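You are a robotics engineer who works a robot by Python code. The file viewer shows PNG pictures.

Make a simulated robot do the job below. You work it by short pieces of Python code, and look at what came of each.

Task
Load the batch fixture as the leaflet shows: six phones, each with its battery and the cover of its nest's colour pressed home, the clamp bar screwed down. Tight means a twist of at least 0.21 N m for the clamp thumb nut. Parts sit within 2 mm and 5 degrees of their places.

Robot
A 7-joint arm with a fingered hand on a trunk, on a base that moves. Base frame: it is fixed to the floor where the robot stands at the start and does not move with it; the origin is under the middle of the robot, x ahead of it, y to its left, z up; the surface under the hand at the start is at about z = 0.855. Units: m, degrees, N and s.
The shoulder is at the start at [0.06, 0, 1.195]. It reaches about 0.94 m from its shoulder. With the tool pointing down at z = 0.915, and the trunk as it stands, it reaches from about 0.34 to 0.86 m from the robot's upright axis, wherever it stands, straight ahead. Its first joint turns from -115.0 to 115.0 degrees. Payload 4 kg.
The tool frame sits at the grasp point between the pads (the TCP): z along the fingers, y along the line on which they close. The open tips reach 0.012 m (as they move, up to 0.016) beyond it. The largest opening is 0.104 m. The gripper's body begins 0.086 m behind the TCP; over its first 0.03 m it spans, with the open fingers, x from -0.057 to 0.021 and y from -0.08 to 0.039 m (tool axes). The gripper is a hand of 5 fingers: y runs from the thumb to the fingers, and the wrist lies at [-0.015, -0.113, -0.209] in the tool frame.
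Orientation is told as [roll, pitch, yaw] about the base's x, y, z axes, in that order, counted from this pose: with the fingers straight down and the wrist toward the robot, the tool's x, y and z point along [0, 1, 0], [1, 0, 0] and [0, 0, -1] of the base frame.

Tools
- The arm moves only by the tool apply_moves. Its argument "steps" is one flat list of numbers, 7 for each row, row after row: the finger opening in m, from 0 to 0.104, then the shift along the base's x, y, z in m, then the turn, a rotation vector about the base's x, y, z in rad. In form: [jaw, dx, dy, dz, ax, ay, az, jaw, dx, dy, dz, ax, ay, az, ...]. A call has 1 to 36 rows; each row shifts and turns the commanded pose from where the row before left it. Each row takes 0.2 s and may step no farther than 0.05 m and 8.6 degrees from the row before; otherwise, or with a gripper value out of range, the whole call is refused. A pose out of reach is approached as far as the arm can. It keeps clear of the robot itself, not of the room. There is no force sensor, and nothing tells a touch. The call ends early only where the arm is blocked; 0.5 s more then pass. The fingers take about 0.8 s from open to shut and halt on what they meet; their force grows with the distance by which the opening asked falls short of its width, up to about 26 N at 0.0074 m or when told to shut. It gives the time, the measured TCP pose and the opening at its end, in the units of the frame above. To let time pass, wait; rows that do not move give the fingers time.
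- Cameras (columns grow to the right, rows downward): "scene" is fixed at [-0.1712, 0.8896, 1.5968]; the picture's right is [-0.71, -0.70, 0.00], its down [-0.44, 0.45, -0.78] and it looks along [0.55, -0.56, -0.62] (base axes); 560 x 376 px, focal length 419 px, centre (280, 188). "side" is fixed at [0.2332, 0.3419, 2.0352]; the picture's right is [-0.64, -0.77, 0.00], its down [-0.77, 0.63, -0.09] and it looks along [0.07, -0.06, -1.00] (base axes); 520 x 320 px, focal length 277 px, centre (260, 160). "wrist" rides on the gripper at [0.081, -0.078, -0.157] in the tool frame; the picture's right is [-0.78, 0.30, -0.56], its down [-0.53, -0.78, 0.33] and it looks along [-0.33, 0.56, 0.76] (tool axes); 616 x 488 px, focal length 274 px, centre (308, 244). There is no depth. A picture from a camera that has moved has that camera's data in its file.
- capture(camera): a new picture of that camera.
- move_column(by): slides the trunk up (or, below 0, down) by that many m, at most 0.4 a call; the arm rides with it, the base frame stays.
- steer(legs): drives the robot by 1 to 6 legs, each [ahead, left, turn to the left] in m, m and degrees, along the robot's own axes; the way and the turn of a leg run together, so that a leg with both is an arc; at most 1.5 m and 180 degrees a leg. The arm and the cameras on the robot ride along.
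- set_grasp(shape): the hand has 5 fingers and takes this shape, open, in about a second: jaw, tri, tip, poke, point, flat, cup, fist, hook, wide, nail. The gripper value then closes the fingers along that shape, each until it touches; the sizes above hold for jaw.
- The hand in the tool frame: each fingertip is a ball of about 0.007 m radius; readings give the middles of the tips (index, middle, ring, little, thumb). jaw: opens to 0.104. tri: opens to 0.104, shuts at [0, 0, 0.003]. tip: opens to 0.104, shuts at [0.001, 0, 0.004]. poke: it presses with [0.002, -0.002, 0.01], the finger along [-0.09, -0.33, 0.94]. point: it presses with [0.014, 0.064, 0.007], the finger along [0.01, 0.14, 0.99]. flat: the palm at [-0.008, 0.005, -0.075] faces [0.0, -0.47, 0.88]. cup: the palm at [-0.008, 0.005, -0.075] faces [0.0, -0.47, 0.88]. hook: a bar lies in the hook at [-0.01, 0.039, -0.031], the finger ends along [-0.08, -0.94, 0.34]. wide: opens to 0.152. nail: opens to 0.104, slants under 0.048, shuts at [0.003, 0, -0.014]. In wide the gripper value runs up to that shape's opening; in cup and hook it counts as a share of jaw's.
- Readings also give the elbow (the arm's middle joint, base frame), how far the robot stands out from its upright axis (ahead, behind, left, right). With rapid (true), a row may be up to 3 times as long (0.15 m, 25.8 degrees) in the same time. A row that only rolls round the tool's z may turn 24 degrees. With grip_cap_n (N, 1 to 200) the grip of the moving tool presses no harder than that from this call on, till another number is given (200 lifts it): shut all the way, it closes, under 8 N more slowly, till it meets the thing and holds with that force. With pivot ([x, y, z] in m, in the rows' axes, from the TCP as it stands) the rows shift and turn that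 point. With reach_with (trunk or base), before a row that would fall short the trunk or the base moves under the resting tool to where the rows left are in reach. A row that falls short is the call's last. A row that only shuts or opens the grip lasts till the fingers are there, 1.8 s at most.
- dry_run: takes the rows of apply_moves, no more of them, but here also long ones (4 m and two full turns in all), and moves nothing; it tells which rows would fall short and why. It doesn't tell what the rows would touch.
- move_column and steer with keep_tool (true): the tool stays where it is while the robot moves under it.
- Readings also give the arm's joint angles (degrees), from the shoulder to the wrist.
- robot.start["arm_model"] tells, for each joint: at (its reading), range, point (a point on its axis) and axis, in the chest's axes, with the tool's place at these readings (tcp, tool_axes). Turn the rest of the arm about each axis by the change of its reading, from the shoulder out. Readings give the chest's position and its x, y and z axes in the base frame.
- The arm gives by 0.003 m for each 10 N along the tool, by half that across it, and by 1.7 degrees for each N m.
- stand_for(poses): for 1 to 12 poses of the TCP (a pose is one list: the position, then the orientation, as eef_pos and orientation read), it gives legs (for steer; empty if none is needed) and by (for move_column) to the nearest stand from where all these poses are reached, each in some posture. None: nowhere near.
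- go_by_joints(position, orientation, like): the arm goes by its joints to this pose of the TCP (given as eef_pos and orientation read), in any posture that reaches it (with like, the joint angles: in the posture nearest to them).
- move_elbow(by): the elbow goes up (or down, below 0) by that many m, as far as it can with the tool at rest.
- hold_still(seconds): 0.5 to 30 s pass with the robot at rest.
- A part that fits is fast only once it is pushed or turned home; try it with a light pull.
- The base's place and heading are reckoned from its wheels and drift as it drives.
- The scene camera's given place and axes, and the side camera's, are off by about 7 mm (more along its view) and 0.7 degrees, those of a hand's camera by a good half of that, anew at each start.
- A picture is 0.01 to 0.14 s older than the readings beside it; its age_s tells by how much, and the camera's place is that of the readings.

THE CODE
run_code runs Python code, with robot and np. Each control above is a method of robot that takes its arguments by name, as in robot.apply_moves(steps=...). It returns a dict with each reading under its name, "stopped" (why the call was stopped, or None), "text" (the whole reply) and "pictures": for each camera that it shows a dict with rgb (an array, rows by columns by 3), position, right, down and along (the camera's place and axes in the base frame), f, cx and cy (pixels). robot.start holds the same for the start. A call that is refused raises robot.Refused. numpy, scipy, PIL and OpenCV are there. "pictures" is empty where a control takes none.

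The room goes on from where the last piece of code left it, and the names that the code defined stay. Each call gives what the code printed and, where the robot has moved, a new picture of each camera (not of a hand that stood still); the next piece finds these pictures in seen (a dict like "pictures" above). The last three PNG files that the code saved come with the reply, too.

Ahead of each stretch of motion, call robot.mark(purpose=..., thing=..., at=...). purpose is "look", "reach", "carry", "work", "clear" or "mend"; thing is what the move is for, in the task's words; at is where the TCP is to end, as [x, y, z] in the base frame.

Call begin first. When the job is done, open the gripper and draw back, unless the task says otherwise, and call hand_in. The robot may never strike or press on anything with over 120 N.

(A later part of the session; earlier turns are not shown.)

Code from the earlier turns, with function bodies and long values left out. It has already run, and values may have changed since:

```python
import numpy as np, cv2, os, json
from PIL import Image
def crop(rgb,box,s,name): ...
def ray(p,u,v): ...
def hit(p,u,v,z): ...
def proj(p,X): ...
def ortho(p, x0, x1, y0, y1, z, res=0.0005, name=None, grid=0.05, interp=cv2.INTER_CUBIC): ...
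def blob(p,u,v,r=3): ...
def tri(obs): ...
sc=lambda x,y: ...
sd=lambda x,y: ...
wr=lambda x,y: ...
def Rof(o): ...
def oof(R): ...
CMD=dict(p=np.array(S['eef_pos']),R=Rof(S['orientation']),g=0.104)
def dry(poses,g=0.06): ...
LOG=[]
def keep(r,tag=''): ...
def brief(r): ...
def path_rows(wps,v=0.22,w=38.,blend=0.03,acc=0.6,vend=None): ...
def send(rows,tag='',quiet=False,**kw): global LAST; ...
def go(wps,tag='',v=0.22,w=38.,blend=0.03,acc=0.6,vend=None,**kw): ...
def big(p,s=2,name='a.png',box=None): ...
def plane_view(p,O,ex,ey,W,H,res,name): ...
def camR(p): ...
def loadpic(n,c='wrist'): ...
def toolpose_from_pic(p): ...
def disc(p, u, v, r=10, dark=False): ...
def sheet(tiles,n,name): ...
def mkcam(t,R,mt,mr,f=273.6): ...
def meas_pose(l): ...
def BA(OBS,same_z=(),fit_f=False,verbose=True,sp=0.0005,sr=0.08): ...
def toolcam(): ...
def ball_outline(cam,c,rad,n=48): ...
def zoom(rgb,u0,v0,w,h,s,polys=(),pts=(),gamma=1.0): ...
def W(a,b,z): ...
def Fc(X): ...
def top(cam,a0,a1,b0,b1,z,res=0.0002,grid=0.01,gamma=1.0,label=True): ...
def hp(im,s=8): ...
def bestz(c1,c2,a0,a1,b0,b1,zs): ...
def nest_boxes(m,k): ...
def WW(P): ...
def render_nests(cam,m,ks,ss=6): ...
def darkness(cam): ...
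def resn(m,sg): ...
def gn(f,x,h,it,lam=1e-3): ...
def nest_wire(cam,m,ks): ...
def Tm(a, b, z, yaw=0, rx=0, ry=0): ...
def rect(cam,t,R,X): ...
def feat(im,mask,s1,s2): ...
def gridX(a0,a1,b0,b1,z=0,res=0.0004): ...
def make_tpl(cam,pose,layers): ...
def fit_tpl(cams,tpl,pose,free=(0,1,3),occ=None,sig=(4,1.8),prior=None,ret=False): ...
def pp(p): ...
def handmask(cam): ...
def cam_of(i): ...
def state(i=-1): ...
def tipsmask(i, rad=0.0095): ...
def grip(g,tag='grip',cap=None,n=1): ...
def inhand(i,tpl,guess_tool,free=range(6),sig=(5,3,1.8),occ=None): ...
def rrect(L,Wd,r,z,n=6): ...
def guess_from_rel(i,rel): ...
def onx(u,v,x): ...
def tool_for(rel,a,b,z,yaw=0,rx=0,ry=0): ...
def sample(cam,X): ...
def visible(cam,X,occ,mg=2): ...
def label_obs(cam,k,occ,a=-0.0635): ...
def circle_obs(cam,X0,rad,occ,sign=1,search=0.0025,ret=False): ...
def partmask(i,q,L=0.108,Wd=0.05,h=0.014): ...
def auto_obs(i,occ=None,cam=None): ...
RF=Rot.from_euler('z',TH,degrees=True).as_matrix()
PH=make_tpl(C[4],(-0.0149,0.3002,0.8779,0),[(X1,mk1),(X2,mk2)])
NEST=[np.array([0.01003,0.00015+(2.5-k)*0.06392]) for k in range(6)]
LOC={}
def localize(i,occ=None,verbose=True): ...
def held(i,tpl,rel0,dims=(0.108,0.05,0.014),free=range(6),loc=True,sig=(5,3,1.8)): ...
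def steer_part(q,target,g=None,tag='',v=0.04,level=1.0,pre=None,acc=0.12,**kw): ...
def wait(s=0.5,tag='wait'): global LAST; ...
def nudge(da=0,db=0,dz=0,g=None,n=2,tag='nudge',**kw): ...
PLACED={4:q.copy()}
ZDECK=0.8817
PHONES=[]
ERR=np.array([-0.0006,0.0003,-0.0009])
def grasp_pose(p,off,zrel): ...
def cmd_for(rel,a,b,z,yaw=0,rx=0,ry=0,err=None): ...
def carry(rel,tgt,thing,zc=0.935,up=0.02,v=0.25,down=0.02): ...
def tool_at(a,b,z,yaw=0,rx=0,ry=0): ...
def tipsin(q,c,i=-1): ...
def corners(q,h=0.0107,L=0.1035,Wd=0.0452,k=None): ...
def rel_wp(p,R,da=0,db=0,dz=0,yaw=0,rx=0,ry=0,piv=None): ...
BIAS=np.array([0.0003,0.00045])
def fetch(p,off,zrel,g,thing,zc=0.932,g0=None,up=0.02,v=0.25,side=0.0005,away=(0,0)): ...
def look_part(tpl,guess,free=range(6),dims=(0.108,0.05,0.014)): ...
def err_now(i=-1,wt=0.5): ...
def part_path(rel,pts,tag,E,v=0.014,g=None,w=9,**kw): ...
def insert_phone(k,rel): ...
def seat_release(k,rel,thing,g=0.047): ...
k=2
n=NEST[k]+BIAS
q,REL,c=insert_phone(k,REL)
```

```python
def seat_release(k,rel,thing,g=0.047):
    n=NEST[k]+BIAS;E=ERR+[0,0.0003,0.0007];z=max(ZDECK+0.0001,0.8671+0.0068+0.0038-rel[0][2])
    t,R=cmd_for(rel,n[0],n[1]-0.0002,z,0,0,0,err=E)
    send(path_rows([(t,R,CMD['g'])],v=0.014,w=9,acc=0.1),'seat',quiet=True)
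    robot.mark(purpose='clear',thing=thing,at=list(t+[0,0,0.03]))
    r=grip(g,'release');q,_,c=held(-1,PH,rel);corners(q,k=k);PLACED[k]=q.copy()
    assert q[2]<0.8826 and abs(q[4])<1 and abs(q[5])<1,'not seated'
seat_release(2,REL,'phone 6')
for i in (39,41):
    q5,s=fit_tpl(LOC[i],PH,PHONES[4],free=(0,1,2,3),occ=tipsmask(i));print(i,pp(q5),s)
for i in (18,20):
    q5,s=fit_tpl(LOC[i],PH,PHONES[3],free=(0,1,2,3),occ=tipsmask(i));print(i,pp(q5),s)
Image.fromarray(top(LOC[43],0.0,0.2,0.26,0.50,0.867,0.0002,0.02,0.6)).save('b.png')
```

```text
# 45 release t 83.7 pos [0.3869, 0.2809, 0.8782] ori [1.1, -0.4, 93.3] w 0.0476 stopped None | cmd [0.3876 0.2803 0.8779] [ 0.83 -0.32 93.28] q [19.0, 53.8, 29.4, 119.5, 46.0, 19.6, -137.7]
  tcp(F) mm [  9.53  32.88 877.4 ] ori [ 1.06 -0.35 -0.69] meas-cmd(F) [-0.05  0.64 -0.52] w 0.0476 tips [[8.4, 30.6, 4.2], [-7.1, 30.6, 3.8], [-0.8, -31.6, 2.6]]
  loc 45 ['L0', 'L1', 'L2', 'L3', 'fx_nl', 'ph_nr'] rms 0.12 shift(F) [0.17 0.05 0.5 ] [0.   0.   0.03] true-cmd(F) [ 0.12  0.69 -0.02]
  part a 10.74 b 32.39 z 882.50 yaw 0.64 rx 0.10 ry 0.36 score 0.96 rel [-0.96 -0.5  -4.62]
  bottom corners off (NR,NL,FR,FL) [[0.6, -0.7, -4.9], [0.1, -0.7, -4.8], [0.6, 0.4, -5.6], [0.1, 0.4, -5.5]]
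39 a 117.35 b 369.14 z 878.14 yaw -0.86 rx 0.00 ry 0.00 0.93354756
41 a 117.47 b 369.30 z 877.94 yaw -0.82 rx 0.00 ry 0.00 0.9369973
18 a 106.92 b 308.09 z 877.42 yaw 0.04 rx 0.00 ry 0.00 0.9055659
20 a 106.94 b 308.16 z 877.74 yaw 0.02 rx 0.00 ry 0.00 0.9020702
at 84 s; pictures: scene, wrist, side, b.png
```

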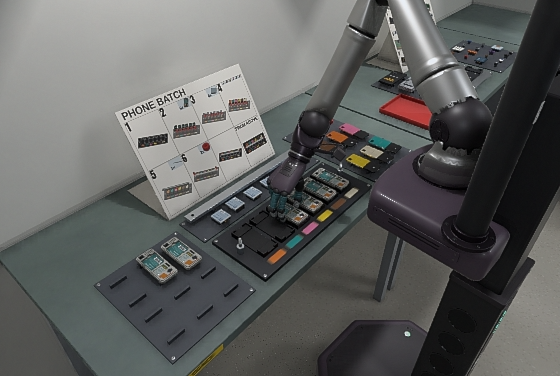

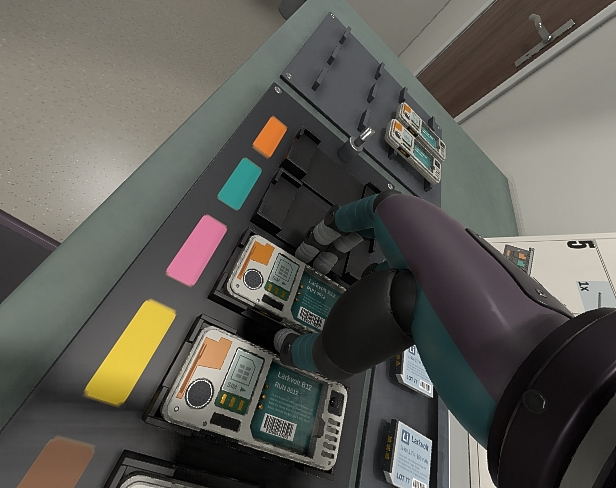

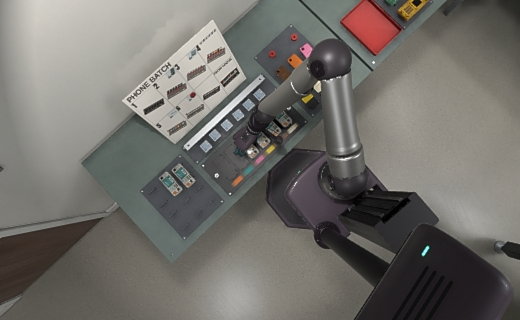

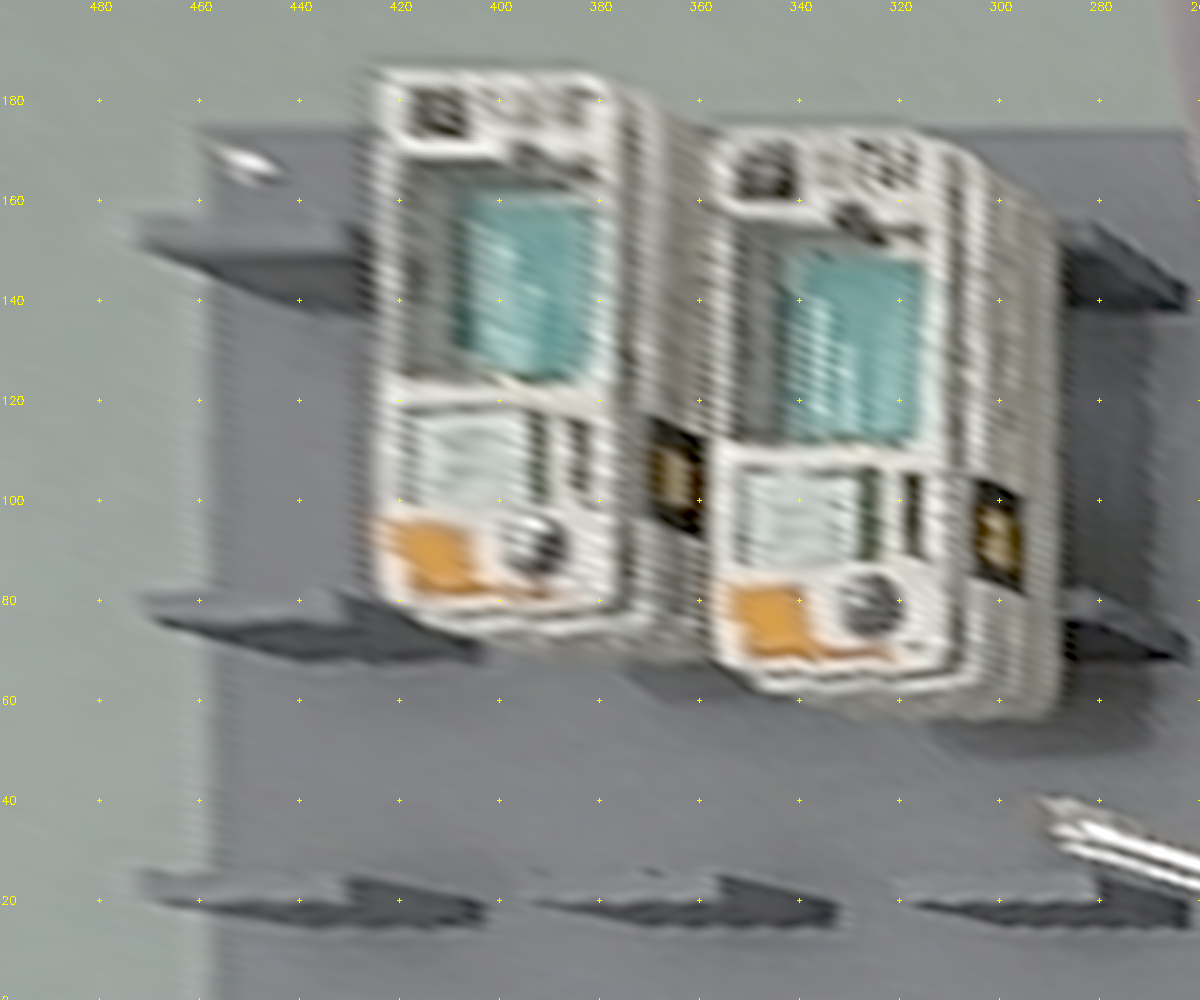

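```python
PHONES[4]=np.array([0.1176,0.3694,0.8779,-0.8,0,0]);PHONES[3]=np.array([0.1070,0.3083,0.8779,0,0,0])
r=fetch(PHONES[4],0.0,0.012,0.047,'phone 5',side=0.0023)
q,REL,c=look_part(PH,PHONES[4])
q4,s=fit_tpl(c,PH,PHONES[3],free=(0,1,3),occ=tipsmask(-1));print('phone4',pp(q4),s)
Image.fromarray(zoom(c['rgb'],145,205,230,260,5,gamma=0.7)).save('a.png')
```

```text
# 46 at phone 5 t 87.0 pos [0.4728, 0.6261, 0.8901] ori [0.0, 0.1, 93.5] w 0.047 stopped None | cmd [0.472  0.6263 0.8908] [ 0.    0.   93.27] q [-35.7, 65.2, 13.0, 69.7, 39.2, 28.6, -86.6]
  tcp(F) mm [118.65 371.6  890.01] ori [ 0.03  0.09 -0.59] meas-cmd(F) [ 0.42  0.2  -0.79] w 0.047 tips [[8.4, 30.6, 4.2], [-7.1, 30.6, 3.8], [-0.6, -31.3, 2.3]]
  loc 46 ['ph_nl'] rms 0.02 shift(F) [-0.88 -0.28  0.11] [-0.    0.01  0.02] true-cmd(F) [-0.46 -0.08 -0.68]
  part a 117.36 b 370.35 z 877.60 yaw -0.72 rx 0.09 ry -0.22 score 0.96 rel [ 0.39 -0.95 12.52]
  tips in part frame [[-8.1, 31.6, 8.3], [7.4, 31.6, 8.6], [1.1, -30.3, 10.3]]
phone4 a 105.83 b 308.42 z 877.90 yaw 0.05 rx 0.00 ry 0.00 0.9432357
at 87 s; pictures: scene, wrist, side, a.png
```

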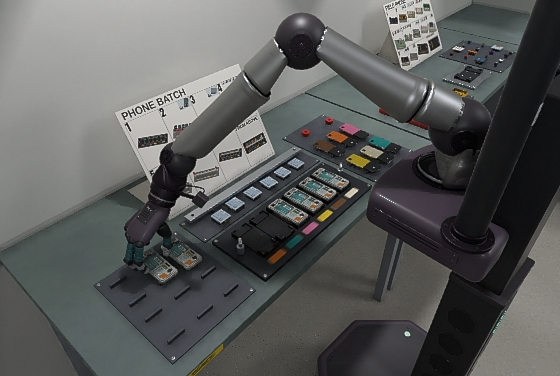

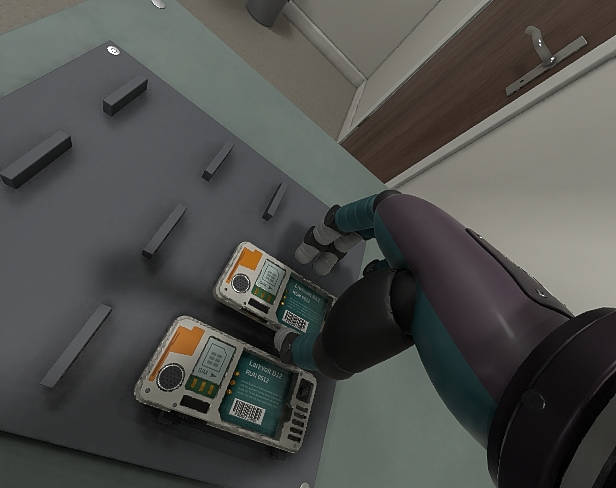

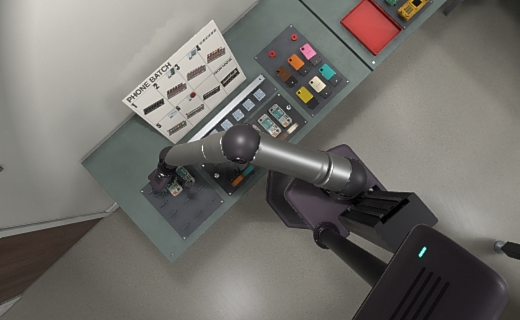

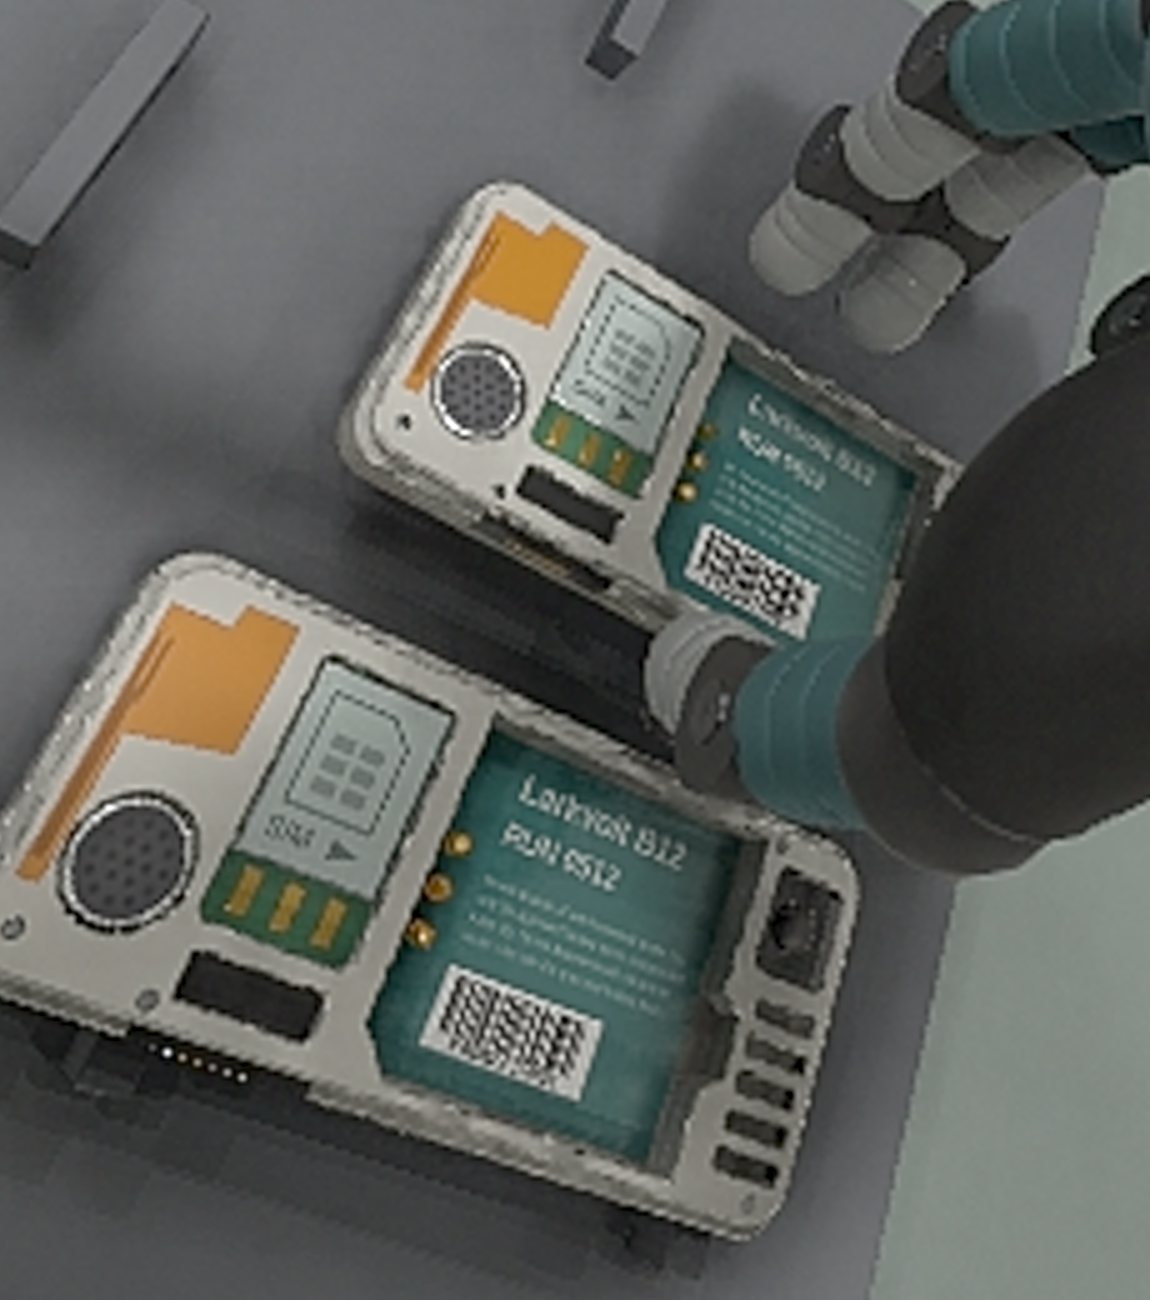

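```python
robot.mark(purpose='reach',thing='phone 5',at=list(CMD['p']-[0,0,0.0168]))
r=go([(CMD['p']+RF@[0,0.0007,-0.0168],CMD['R'],0.047)],'down phone5',v=0.04,acc=0.12);state()
q,REL,c=look_part(PH,PHONES[4])
q4,s=fit_tpl(c,PH,PHONES[3],free=range(6),occ=tipsmask(-1));print('phone4',pp(q4),s)
assert abs(REL[0][1])<0.004 and -0.0058<REL[0][2]<-0.003 and abs(q[4])<2
r=grip(0.0);q,REL,c=held(-1,PH,REL);tipsin(q,c)
q4,s=fit_tpl(c,PH,q4,free=range(6),occ=tipsmask(-1));print('phone4',pp(q4),s)
```

```text
# 47 down phone5 t 88.6 pos [0.471, 0.6271, 0.8733] ori [0.0, 0.1, 93.6] w 0.047 stopped None | cmd [0.4719 0.627  0.874 ] [ 0.    0.   93.27] q [-36.1, 67.3, 12.7, 68.8, 41.0, 27.8, -88.6]
  tcp(F) mm [117.96 372.91 873.46] ori [ 0.03  0.05 -0.53] meas-cmd(F) [-0.27  0.81 -0.54] w 0.047 tips [[8.4, 30.6, 4.2], [-7.1, 30.6, 3.8], [-0.6, -31.3, 2.3]]
  loc 47 ['ph_nl'] rms 0.02 shift(F) [-0.75 -0.2   0.17] [0.   0.01 0.02] true-cmd(F) [-1.02  0.61 -0.37]
  part a 117.37 b 371.57 z 877.50 yaw -0.55 rx 0.30 ry -0.19 score 0.96 rel [-0.17 -1.14 -3.88]
  tips in part frame [[-8.6, 31.7, -8.2], [6.9, 31.7, -7.9], [0.4, -30.2, -6.0]]
phone4 a 106.08 b 308.58 z 877.64 yaw 0.02 rx -0.30 ry -0.24 0.93245834
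# 48 grip t 89.9 pos [0.471, 0.627, 0.8731] ori [0.0, 0.1, 93.5] w 0.0384 stopped None | cmd [0.4719 0.627  0.874 ] [ 0.    0.   93.27] q [-36.1, 67.3, 12.7, 68.8, 41.0, 27.8, -88.6]
  tcp(F) mm [117.95 372.85 873.25] ori [ 0.03  0.05 -0.59] meas-cmd(F) [-0.28  0.75 -0.75] w 0.0384 tips [[9.1, 27.1, 4.0], [-9.1, 26.7, 3.9], [0.3, -28.4, 3.6]]
  loc 48 ['ph_nl'] rms 0.02 shift(F) [-0.97 -0.25  0.15] [0.   0.01 0.02] true-cmd(F) [-1.25  0.5  -0.6 ]
  part a 117.00 b 372.40 z 877.35 yaw -0.89 rx 0.01 ry -0.22 score 0.97 rel [-0.01 -0.2  -3.95]
  tips in part frame [[-9.3, 27.2, -7.9], [8.9, 26.9, -7.9], [-0.2, -28.2, -7.5]]
phone4 a 105.85 b 308.53 z 877.54 yaw -0.02 rx -0.34 ry -0.28 0.937653
at 90 s; pictures: scene, wrist, side
```

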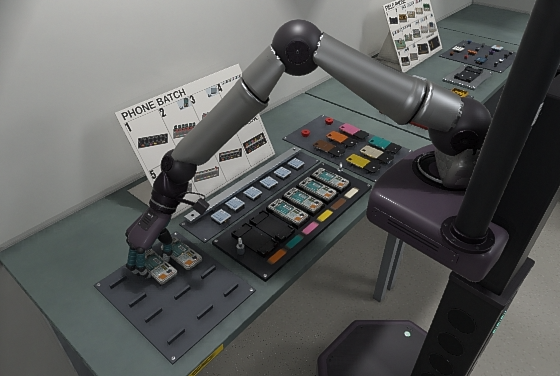

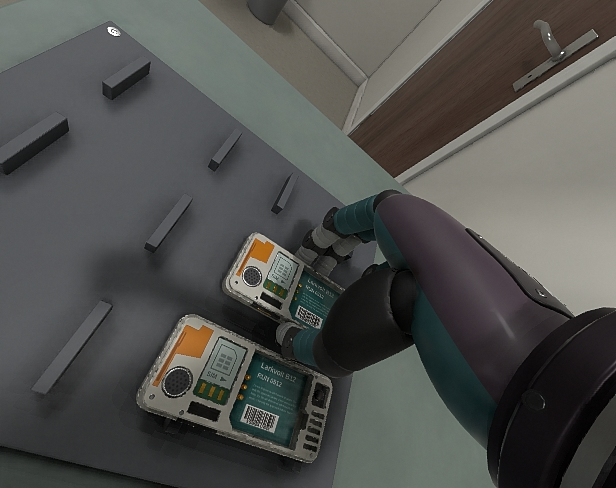

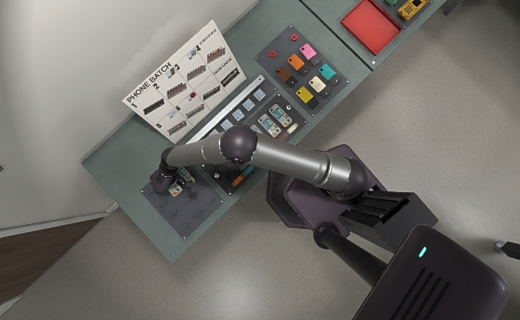

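```python
PHONES[3]=np.array([0.1065,0.3085,0.8779,0,0,0])
k=1;n=NEST[k]+BIAS
r=carry(REL,(n[0]+0.0013,n[1]+0.0013,0.8930,0.0,3.0,-0.6),'phone 5')
q,REL,c=held(-1,PH,REL,sig=(8,5,3,1.8));tipsin(q,c);corners(q,k=k)
q2,s=fit_tpl(c,PH,PLACED[2],free=range(6),occ=tipsmask(-1)|partmask(-1,q));print('nest2',pp(q2),s)
assert abs(q[5])<6 and abs(q[4]-3)<4 and abs(q[3])<4 and abs(q[2]-0.8935)<0.003
q,REL,c=insert_phone(k,REL);tipsin(q,c)
```

```text
# 49 over phone 5 t 93.4 pos [0.3854, 0.3458, 0.8902] ori [-0.3, -2.7, 94.2] w 0.0379 stopped None | cmd [0.3856 0.3459 0.89  ] [-0.35 -2.94 94.42] q [15.5, 55.7, 36.6, 118.8, 47.8, 13.9, -134.5]
  tcp(F) mm [ 12.11  97.17 890.25] ori [-0.32 -2.69  0.16] meas-cmd(F) [-0.13 -0.71  0.29] w 0.0379 tips [[9.1, 27.1, 4.0], [-9.1, 26.7, 3.9], [0.3, -28.4, 3.6]]
  loc 49 ['L0', 'L1', 'L2', 'fx_nl', 'ph_nr'] rms 0.11 shift(F) [ 0.03 -0.44  0.53] [0.04 0.01 0.04] true-cmd(F) [-0.1  -1.15  0.82]
  part a 12.34 b 96.02 z 894.83 yaw 0.61 rx 3.01 ry -0.96 score 0.96 rel [-0.22 -0.52 -4.07]
  tips in part frame [[-9.2, 27.7, -8.1], [9.0, 27.1, -8.2], [-0.8, -27.9, -7.5]]
  bottom corners off (NR,NL,FR,FL) [[2.5, -0.4, 5.1], [1.9, -0.5, 7.5], [2.4, 0.7, 6.8], [1.9, 0.6, 9.2]]
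nest2 a 10.76 b 32.21 z 882.53 yaw 0.30 rx -0.40 ry -0.09 0.9142083
# 50 insert nest1 t 95.2 pos [0.3819, 0.3431, 0.8794] ori [0.2, -1.2, 93.5] w 0.0379 stopped None | cmd [0.3834 0.3438 0.8802] [ 0.23 -1.21 93.42] q [14.4, 56.9, 36.0, 118.7, 48.0, 11.8, -133.9]
  tcp(F) mm [  9.    95.33 880.09] ori [ 0.24 -1.17 -0.66] meas-cmd(F) [-0.85 -0.58 -0.09] w 0.0379 tips [[9.1, 27.1, 4.0], [-9.1, 26.7, 3.9], [-1.0, -28.0, 3.3]]
  loc 50 ['L0', 'L1', 'L2', 'fx_nl', 'ph_nr'] rms 0.14 shift(F) [ 0.28  0.64 -0.29] [ 0.01 -0.    0.01] true-cmd(F) [-0.57  0.06 -0.38]
  part a 9.87 b 95.47 z 883.97 yaw 0.19 rx 1.14 ry 0.55 score 0.96 rel [-0.58 -0.41 -4.18]
  bottom corners off (NR,NL,FR,FL) [[-0.5, -1.0, -3.7], [-0.6, -1.0, -2.8], [-0.5, -0.6, -4.7], [-0.6, -0.6, -3.8]]
  tips in part frame [[-9.2, 27.7, -8.2], [9.0, 27.0, -8.0], [0.1, -27.6, -7.5]]
at 95 s; pictures: scene, wrist, side
```

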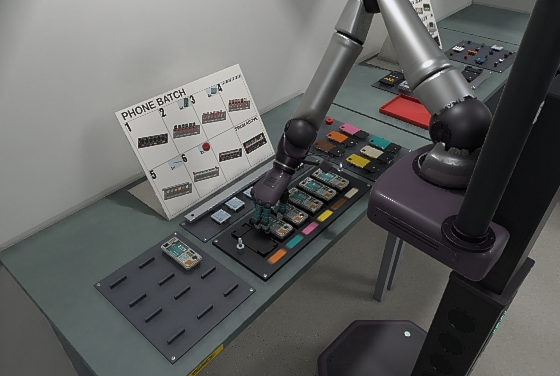

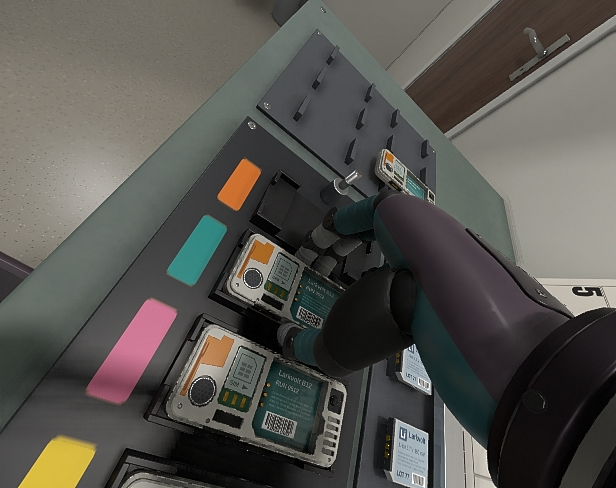

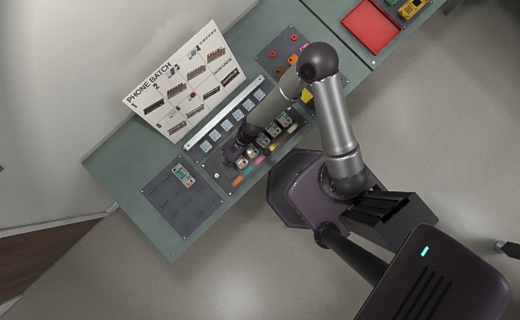

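```python
try: seat_release(1,REL,'phone 5')
except AssertionError as e: print('check',e)
for i,k in((35,4),(38,4),(42,3),(45,3),(49,2),(50,2),(len(LOG)-1,2)):
    q2,s=fit_tpl(LOC[i],PH,PLACED[k],free=range(6),occ=tipsmask(i));print(i,'nest',k,pp(q2),round(s,2))
```

```text
# 52 release t 97.2 pos [0.3834, 0.3439, 0.8783] ori [-0.3, -0.3, 93.4] w 0.0476 stopped None | cmd [0.3839 0.344  0.8779] [-0.32 -0.05 93.24] q [13.7, 56.9, 35.8, 118.6, 47.9, 10.7, -133.7]
  tcp(F) mm [ 10.16  96.28 877.89] ori [-0.34 -0.32 -0.73] meas-cmd(F) [-0.22  0.17 -0.  ] w 0.0476 tips [[9.6, 31.0, 4.6], [-7.3, 31.1, 3.9], [0.5, -31.7, 2.8]]
  loc 52 ['L0', 'L1', 'L2', 'fx_nl', 'ph_nr'] rms 0.12 shift(F) [ 0.58  0.23 -0.21] [ 0.   -0.    0.06] true-cmd(F) [ 0.37  0.4  -0.22]
  part a 10.84 b 95.69 z 882.19 yaw 0.13 rx 0.13 ry 0.18 score 0.96 rel [-0.13 -0.79 -4.51]
  bottom corners off (NR,NL,FR,FL) [[0.5, -0.9, -5.4], [0.4, -0.9, -5.3], [0.5, -0.6, -5.7], [0.4, -0.6, -5.6]]
35 nest 4 a 10.24 b -96.22 z 882.15 yaw -0.08 rx -0.56 ry 0.19 0.91
38 nest 4 a 10.07 b -96.28 z 882.32 yaw 0.01 rx 0.09 ry 0.83 0.9
42 nest 3 a 10.44 b -31.91 z 882.36 yaw 0.50 rx -0.27 ry -0.07 0.92
45 nest 3 a 10.33 b -32.04 z 882.69 yaw 0.45 rx -0.45 ry 0.18 0.92
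49 nest 2 a 10.76 b 32.21 z 882.53 yaw 0.30 rx -0.40 ry -0.09 0.91
50 nest 2 a 10.84 b 32.29 z 882.42 yaw 0.33 rx -0.32 ry -0.23 0.91
52 nest 2 a 10.79 b 32.23 z 882.37 yaw 0.33 rx -0.49 ry -0.10 0.91
at 97 s; pictures: scene, wrist, side
```

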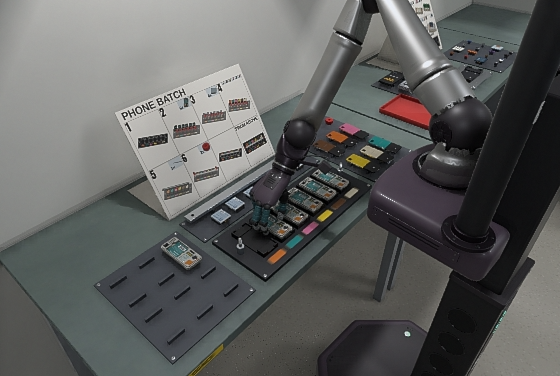

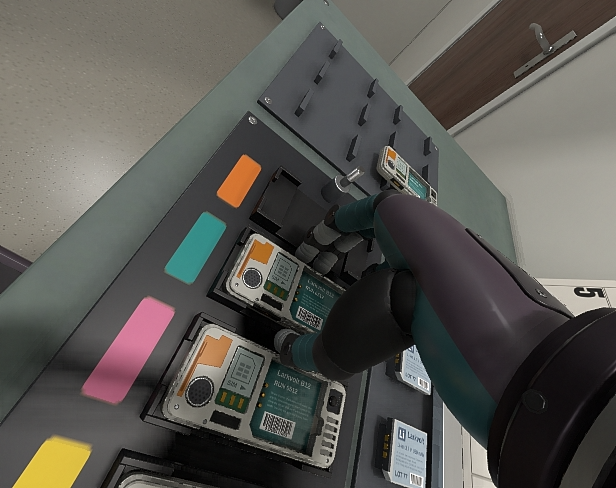

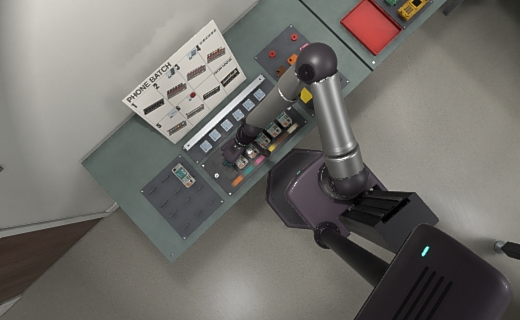

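```python
r=fetch(PHONES[3],0.0,-0.0040,0.052,'phone 4',zc=0.932)
q,REL,c=look_part(PH,PHONES[3])
assert abs(REL[0][1])<0.004 and -0.0058<REL[0][2]<-0.003
r=grip(0.0);q,REL,c=held(-1,PH,REL);tipsin(q,c)
assert REL[0][2]<-0.003
def edge_pose(k,da,db,ze,rx,ry,yaw=0):
    n=NEST[k]+BIAS;s_,c_=np.sin(np.radians(rx)),np.cos(np.radians(rx))
    return (n[0]+da*1e-3,n[1]+(db-22.6+22.6*c_-10.7*s_)*1e-3,ze+(22.6*s_+10.7*c_)*1e-3,yaw,rx,ry)
k=0
r=carry(REL,edge_pose(0,1.3,1.6,0.8825,9.5,-0.5),'phone 4',zc=0.936)
q,REL,c=held(-1,PH,REL,sig=(8,5,3,1.8));tipsin(q,c);corners(q,k=k)
Image.fromarray(zoom(c['rgb'],185,150,220,230,5.5,gamma=0.7)).save('a.png')
crop(robot.capture(camera='scene')['pictures']['scene']['rgb'],(215,185,305,275),11,'b.png')
```

```text
# 53 at phone 4 t 100.1 pos [0.4649, 0.5612, 0.8735] ori [0.2, -0.1, 93.8] w 0.0513 stopped None | cmd [0.4653 0.563  0.8748] [ 0.    0.   94.07] q [-26.7, 63.0, 18.1, 81.1, 43.0, 23.8, -99.1]
  tcp(F) mm [107.11 307.07 873.79] ori [ 0.13 -0.07 -0.29] meas-cmd(F) [ 0.01 -1.63 -1.01] w 0.0513 tips [[9.1, 32.4, 3.7], [-7.9, 33.4, 3.5], [-0.2, -33.9, 3.2]]
  loc 53 ['bt_fl', 'bt_nl', 'fx_fl', 'ph_fr', 'ph_nl'] rms 0.18 shift(F) [-0.3   1.08  0.47] [-0.03 -0.06  0.09] true-cmd(F) [-0.29 -0.55 -0.54]
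  part a 106.57 b 308.41 z 877.92 yaw 0.14 rx 0.20 ry -0.05 score 0.95 rel [ 0.25  0.26 -3.66]
  tips in part frame [[-8.7, 32.2, -7.4], [8.3, 33.1, -7.3], [0.2, -34.2, -6.8]]
# 54 grip t 101.1 pos [0.465, 0.5611, 0.8733] ori [0.1, -0.1, 93.8] w 0.0391 stopped None | cmd [0.4653 0.563  0.8748] [ 0.    0.   94.07] q [-26.7, 63.0, 18.1, 81.2, 43.0, 23.8, -99.2]
  tcp(F) mm [107.18 306.97 873.56] ori [ 0.07 -0.08 -0.29] meas-cmd(F) [ 0.08 -1.73 -1.24] w 0.0391 tips [[9.0, 25.7, 3.9], [-8.9, 26.1, 4.1], [-0.5, -27.8, 3.6]]
  loc 54 ['bt_fl', 'bt_nl', 'fx_fl', 'ph_fr', 'ph_nl'] rms 0.16 shift(F) [-0.26  1.09  0.58] [-0.02 -0.03  0.04] true-cmd(F) [-0.18 -0.64 -0.65]
  part a 106.47 b 307.17 z 878.09 yaw -1.22 rx -0.12 ry -0.09 score 0.96 rel [ 0.45 -0.89 -3.95]
  tips in part frame [[-9.0, 26.5, -7.7], [8.9, 27.2, -8.0], [1.4, -26.9, -7.6]]
# 55 over phone 4 t 104.0 pos [0.3816, 0.4068, 0.8932] ori [-0.4, -9.6, 95.3] w 0.0375 stopped None | cmd [0.3816 0.4091 0.8939] [-0.55 -9.66 95.15] q [15.1, 63.4, 44.1, 115.5, 50.6, 10.5, -138.0]
  tcp(F) mm [ 13.72 159.96 893.53] ori [-0.41 -9.65  1.22] meas-cmd(F) [ 1.03 -1.21 -0.41] w 0.0375 tips [[9.0, 25.7, 3.9], [-8.5, 25.5, 5.7], [-1.0, -29.0, 3.0]]
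  loc 55 ['L0', 'L1', 'fx_nl', 'ph_nr'] rms 0.11 shift(F) [-0.66  1.08  0.37] [-0.01  0.    0.03] true-cmd(F) [ 0.37 -0.13 -0.04]
  part a 12.58 b 159.12 z 897.71 yaw 1.35 rx 9.04 ry -1.00 score 0.95 rel [ 0.49 -1.24 -4.08]
  tips in part frame [[-8.5, 27.1, -7.6], [9.0, 26.8, -9.6], [1.3, -27.7, -7.4]]
  bottom corners off (NR,NL,FR,FL) [[3.0, -0.5, 5.7], [1.8, -1.1, 12.8], [3.0, 1.9, 7.5], [1.8, 1.3, 14.6]]
at 104 s; pictures: scene, wrist, side, a.png, b.png
```

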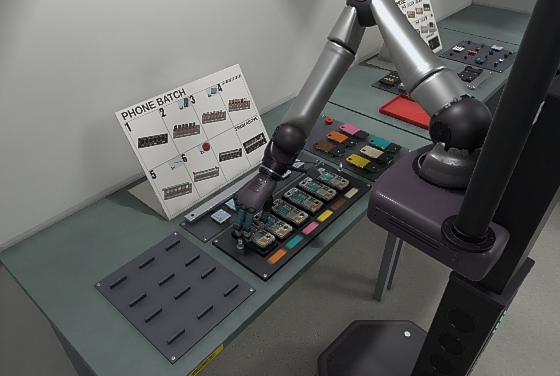

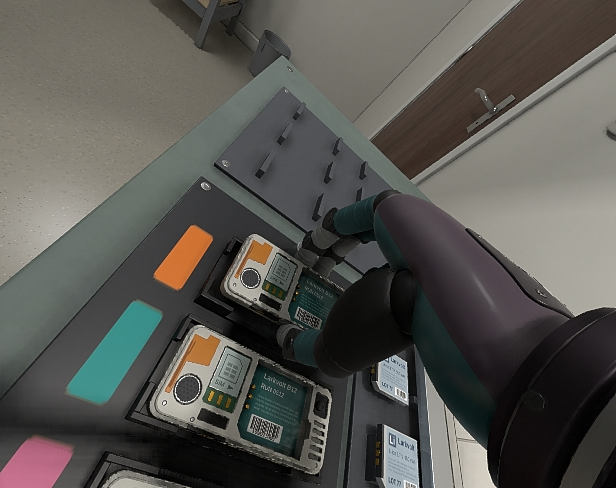

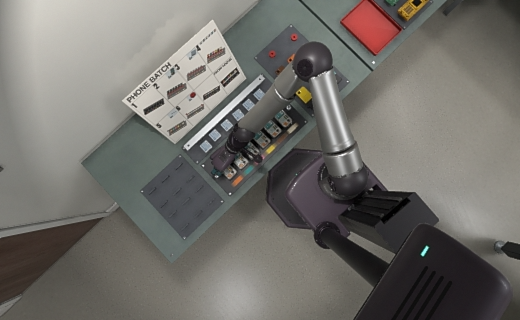

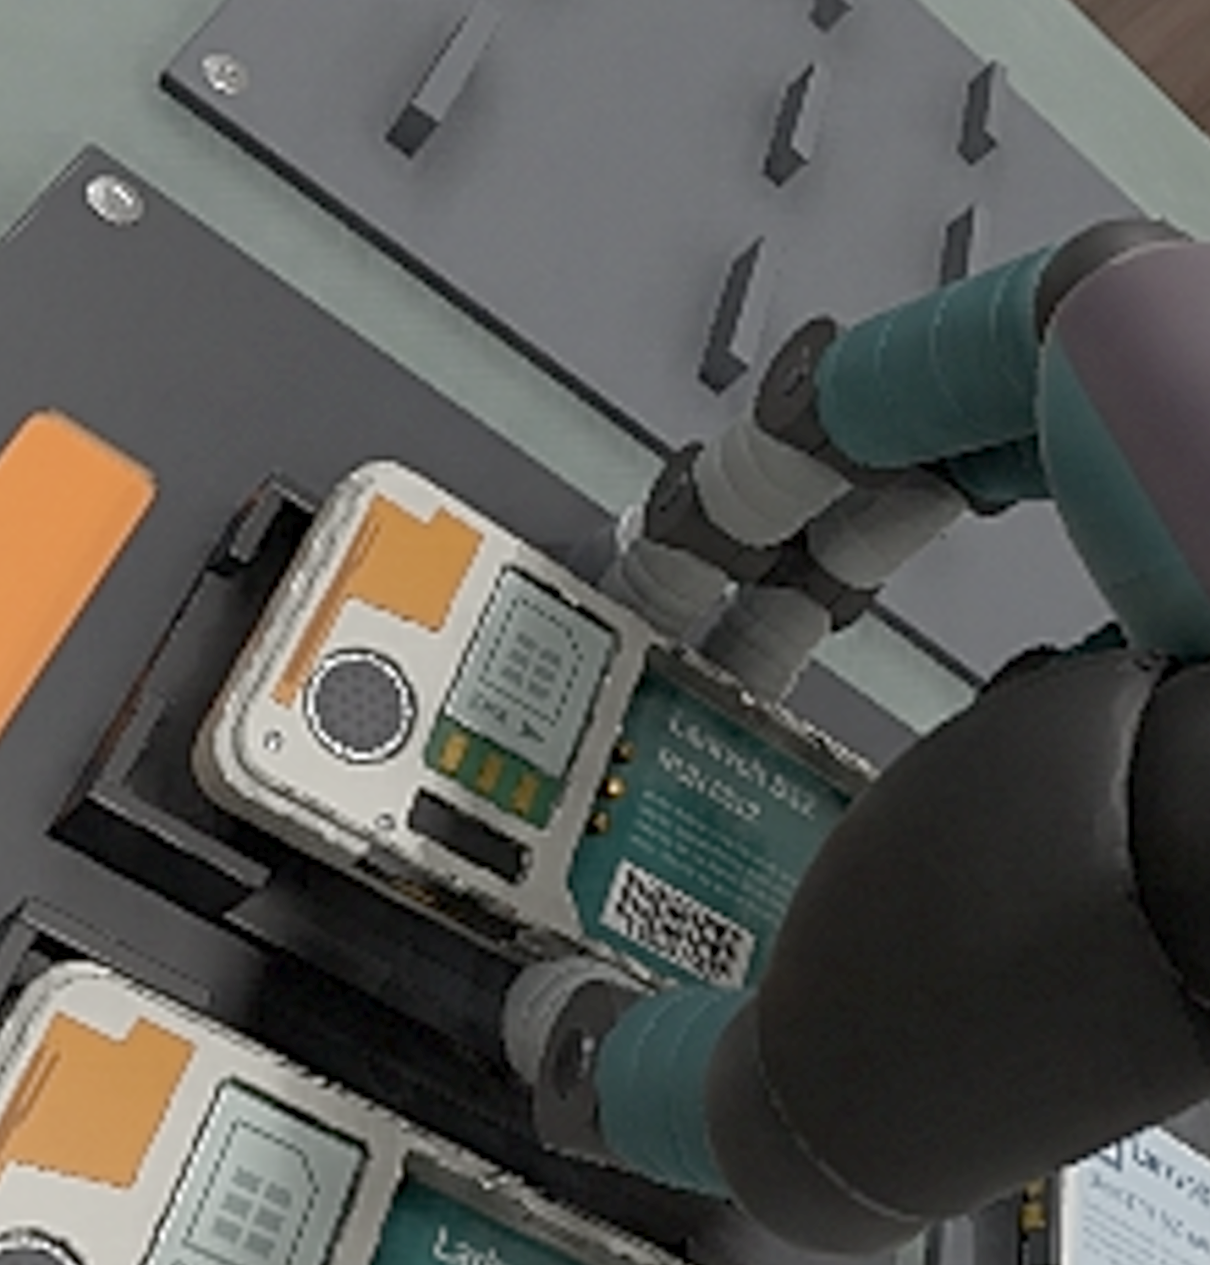

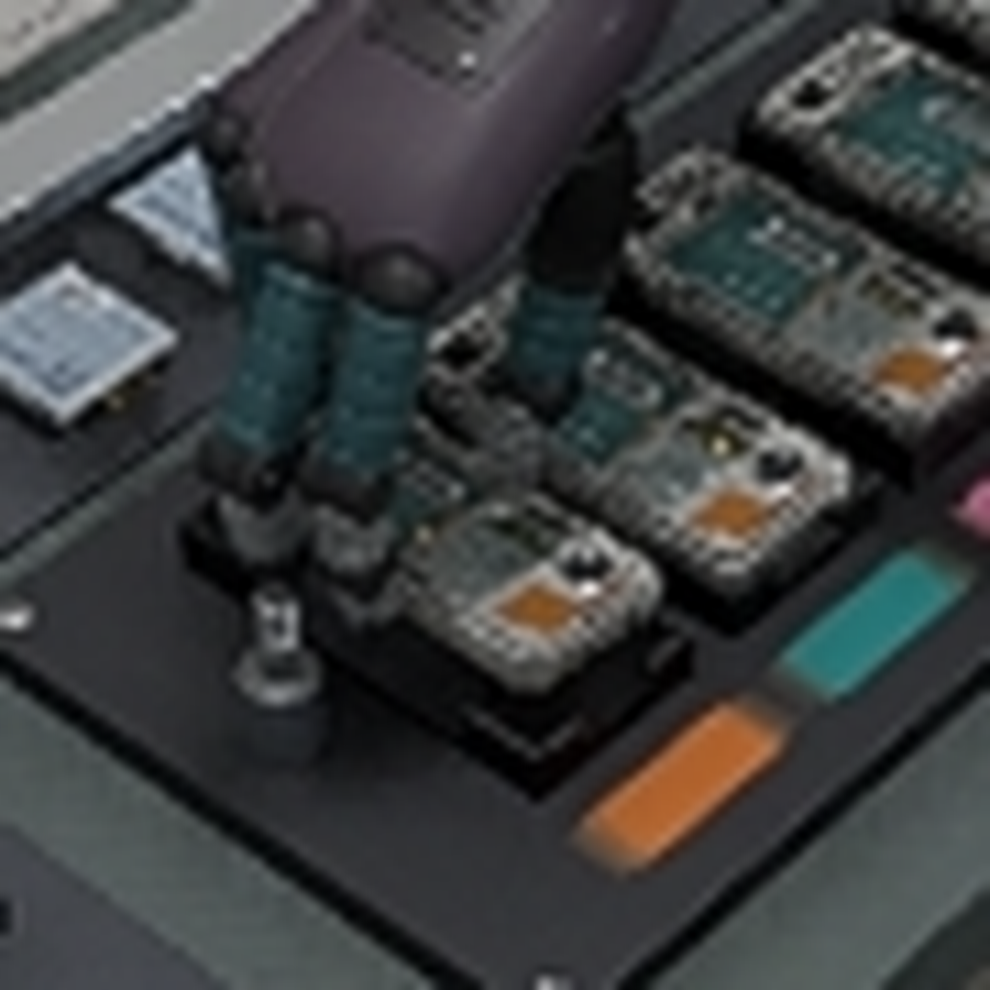

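```python
E=np.array([0.0,0.0002,-0.0002])
pts=[edge_pose(0,1.2,1.5,0.8785,9.5,-1.0),edge_pose(0,1.2,1.5,0.8762,9.5,-1.0),edge_pose(0,-1.6,1.1,0.8755,9.5,-0.8),edge_pose(0,-0.8,-1.6,0.8747,9.0,-0.2),edge_pose(0,-0.2,-1.1,0.8743,8.5,0)]
part_path(REL,pts,'insert nest0',E)
q,REL,c=held(-1,PH,REL,sig=(8,5,3,1.8));tipsin(q,c);corners(q,k=0)
Image.fromarray(zoom(c['rgb'],185,150,220,230,5.5,gamma=0.7)).save('a.png')
crop(robot.capture(camera='scene')['pictures']['scene']['rgb'],(215,185,305,275),11,'b.png')
```

```text
# 56 insert nest0 t 105.8 pos [0.3797, 0.4072, 0.8841] ori [0.8, -9.4, 93.9] w 0.0377 stopped None | cmd [0.3796 0.4069 0.8846] [ 0.61 -9.1  93.79] q [15.4, 65.2, 44.1, 115.3, 50.9, 9.3, -137.9]
  tcp(F) mm [ 10.77 159.3  884.23] ori [ 0.78 -9.39 -0.19] meas-cmd(F) [ 0.18  0.16 -0.36] w 0.0377 tips [[9.0, 25.7, 3.9], [-8.5, 25.5, 5.7], [-0.6, -27.9, 2.7]]
  loc 56 ['L0', 'L1', 'fx_nl', 'ph_nr'] rms 0.13 shift(F) [-0.24  0.77  0.78] [-0.    0.01  0.03] true-cmd(F) [-0.06  0.93  0.42]
  part a 9.77 b 158.27 z 888.96 yaw -0.17 rx 8.63 ry -0.25 score 0.95 rel [ 0.81 -1.13 -4.18]
  tips in part frame [[-8.3, 26.9, -7.6], [9.1, 26.8, -9.7], [1.3, -26.7, -7.3]]
  bottom corners off (NR,NL,FR,FL) [[-0.6, -0.1, -2.2], [-0.5, -0.6, 4.5], [-0.6, -0.4, -1.8], [-0.5, -0.9, 5.0]]
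at 106 s; pictures: scene, wrist, side, a.png, b.png
```

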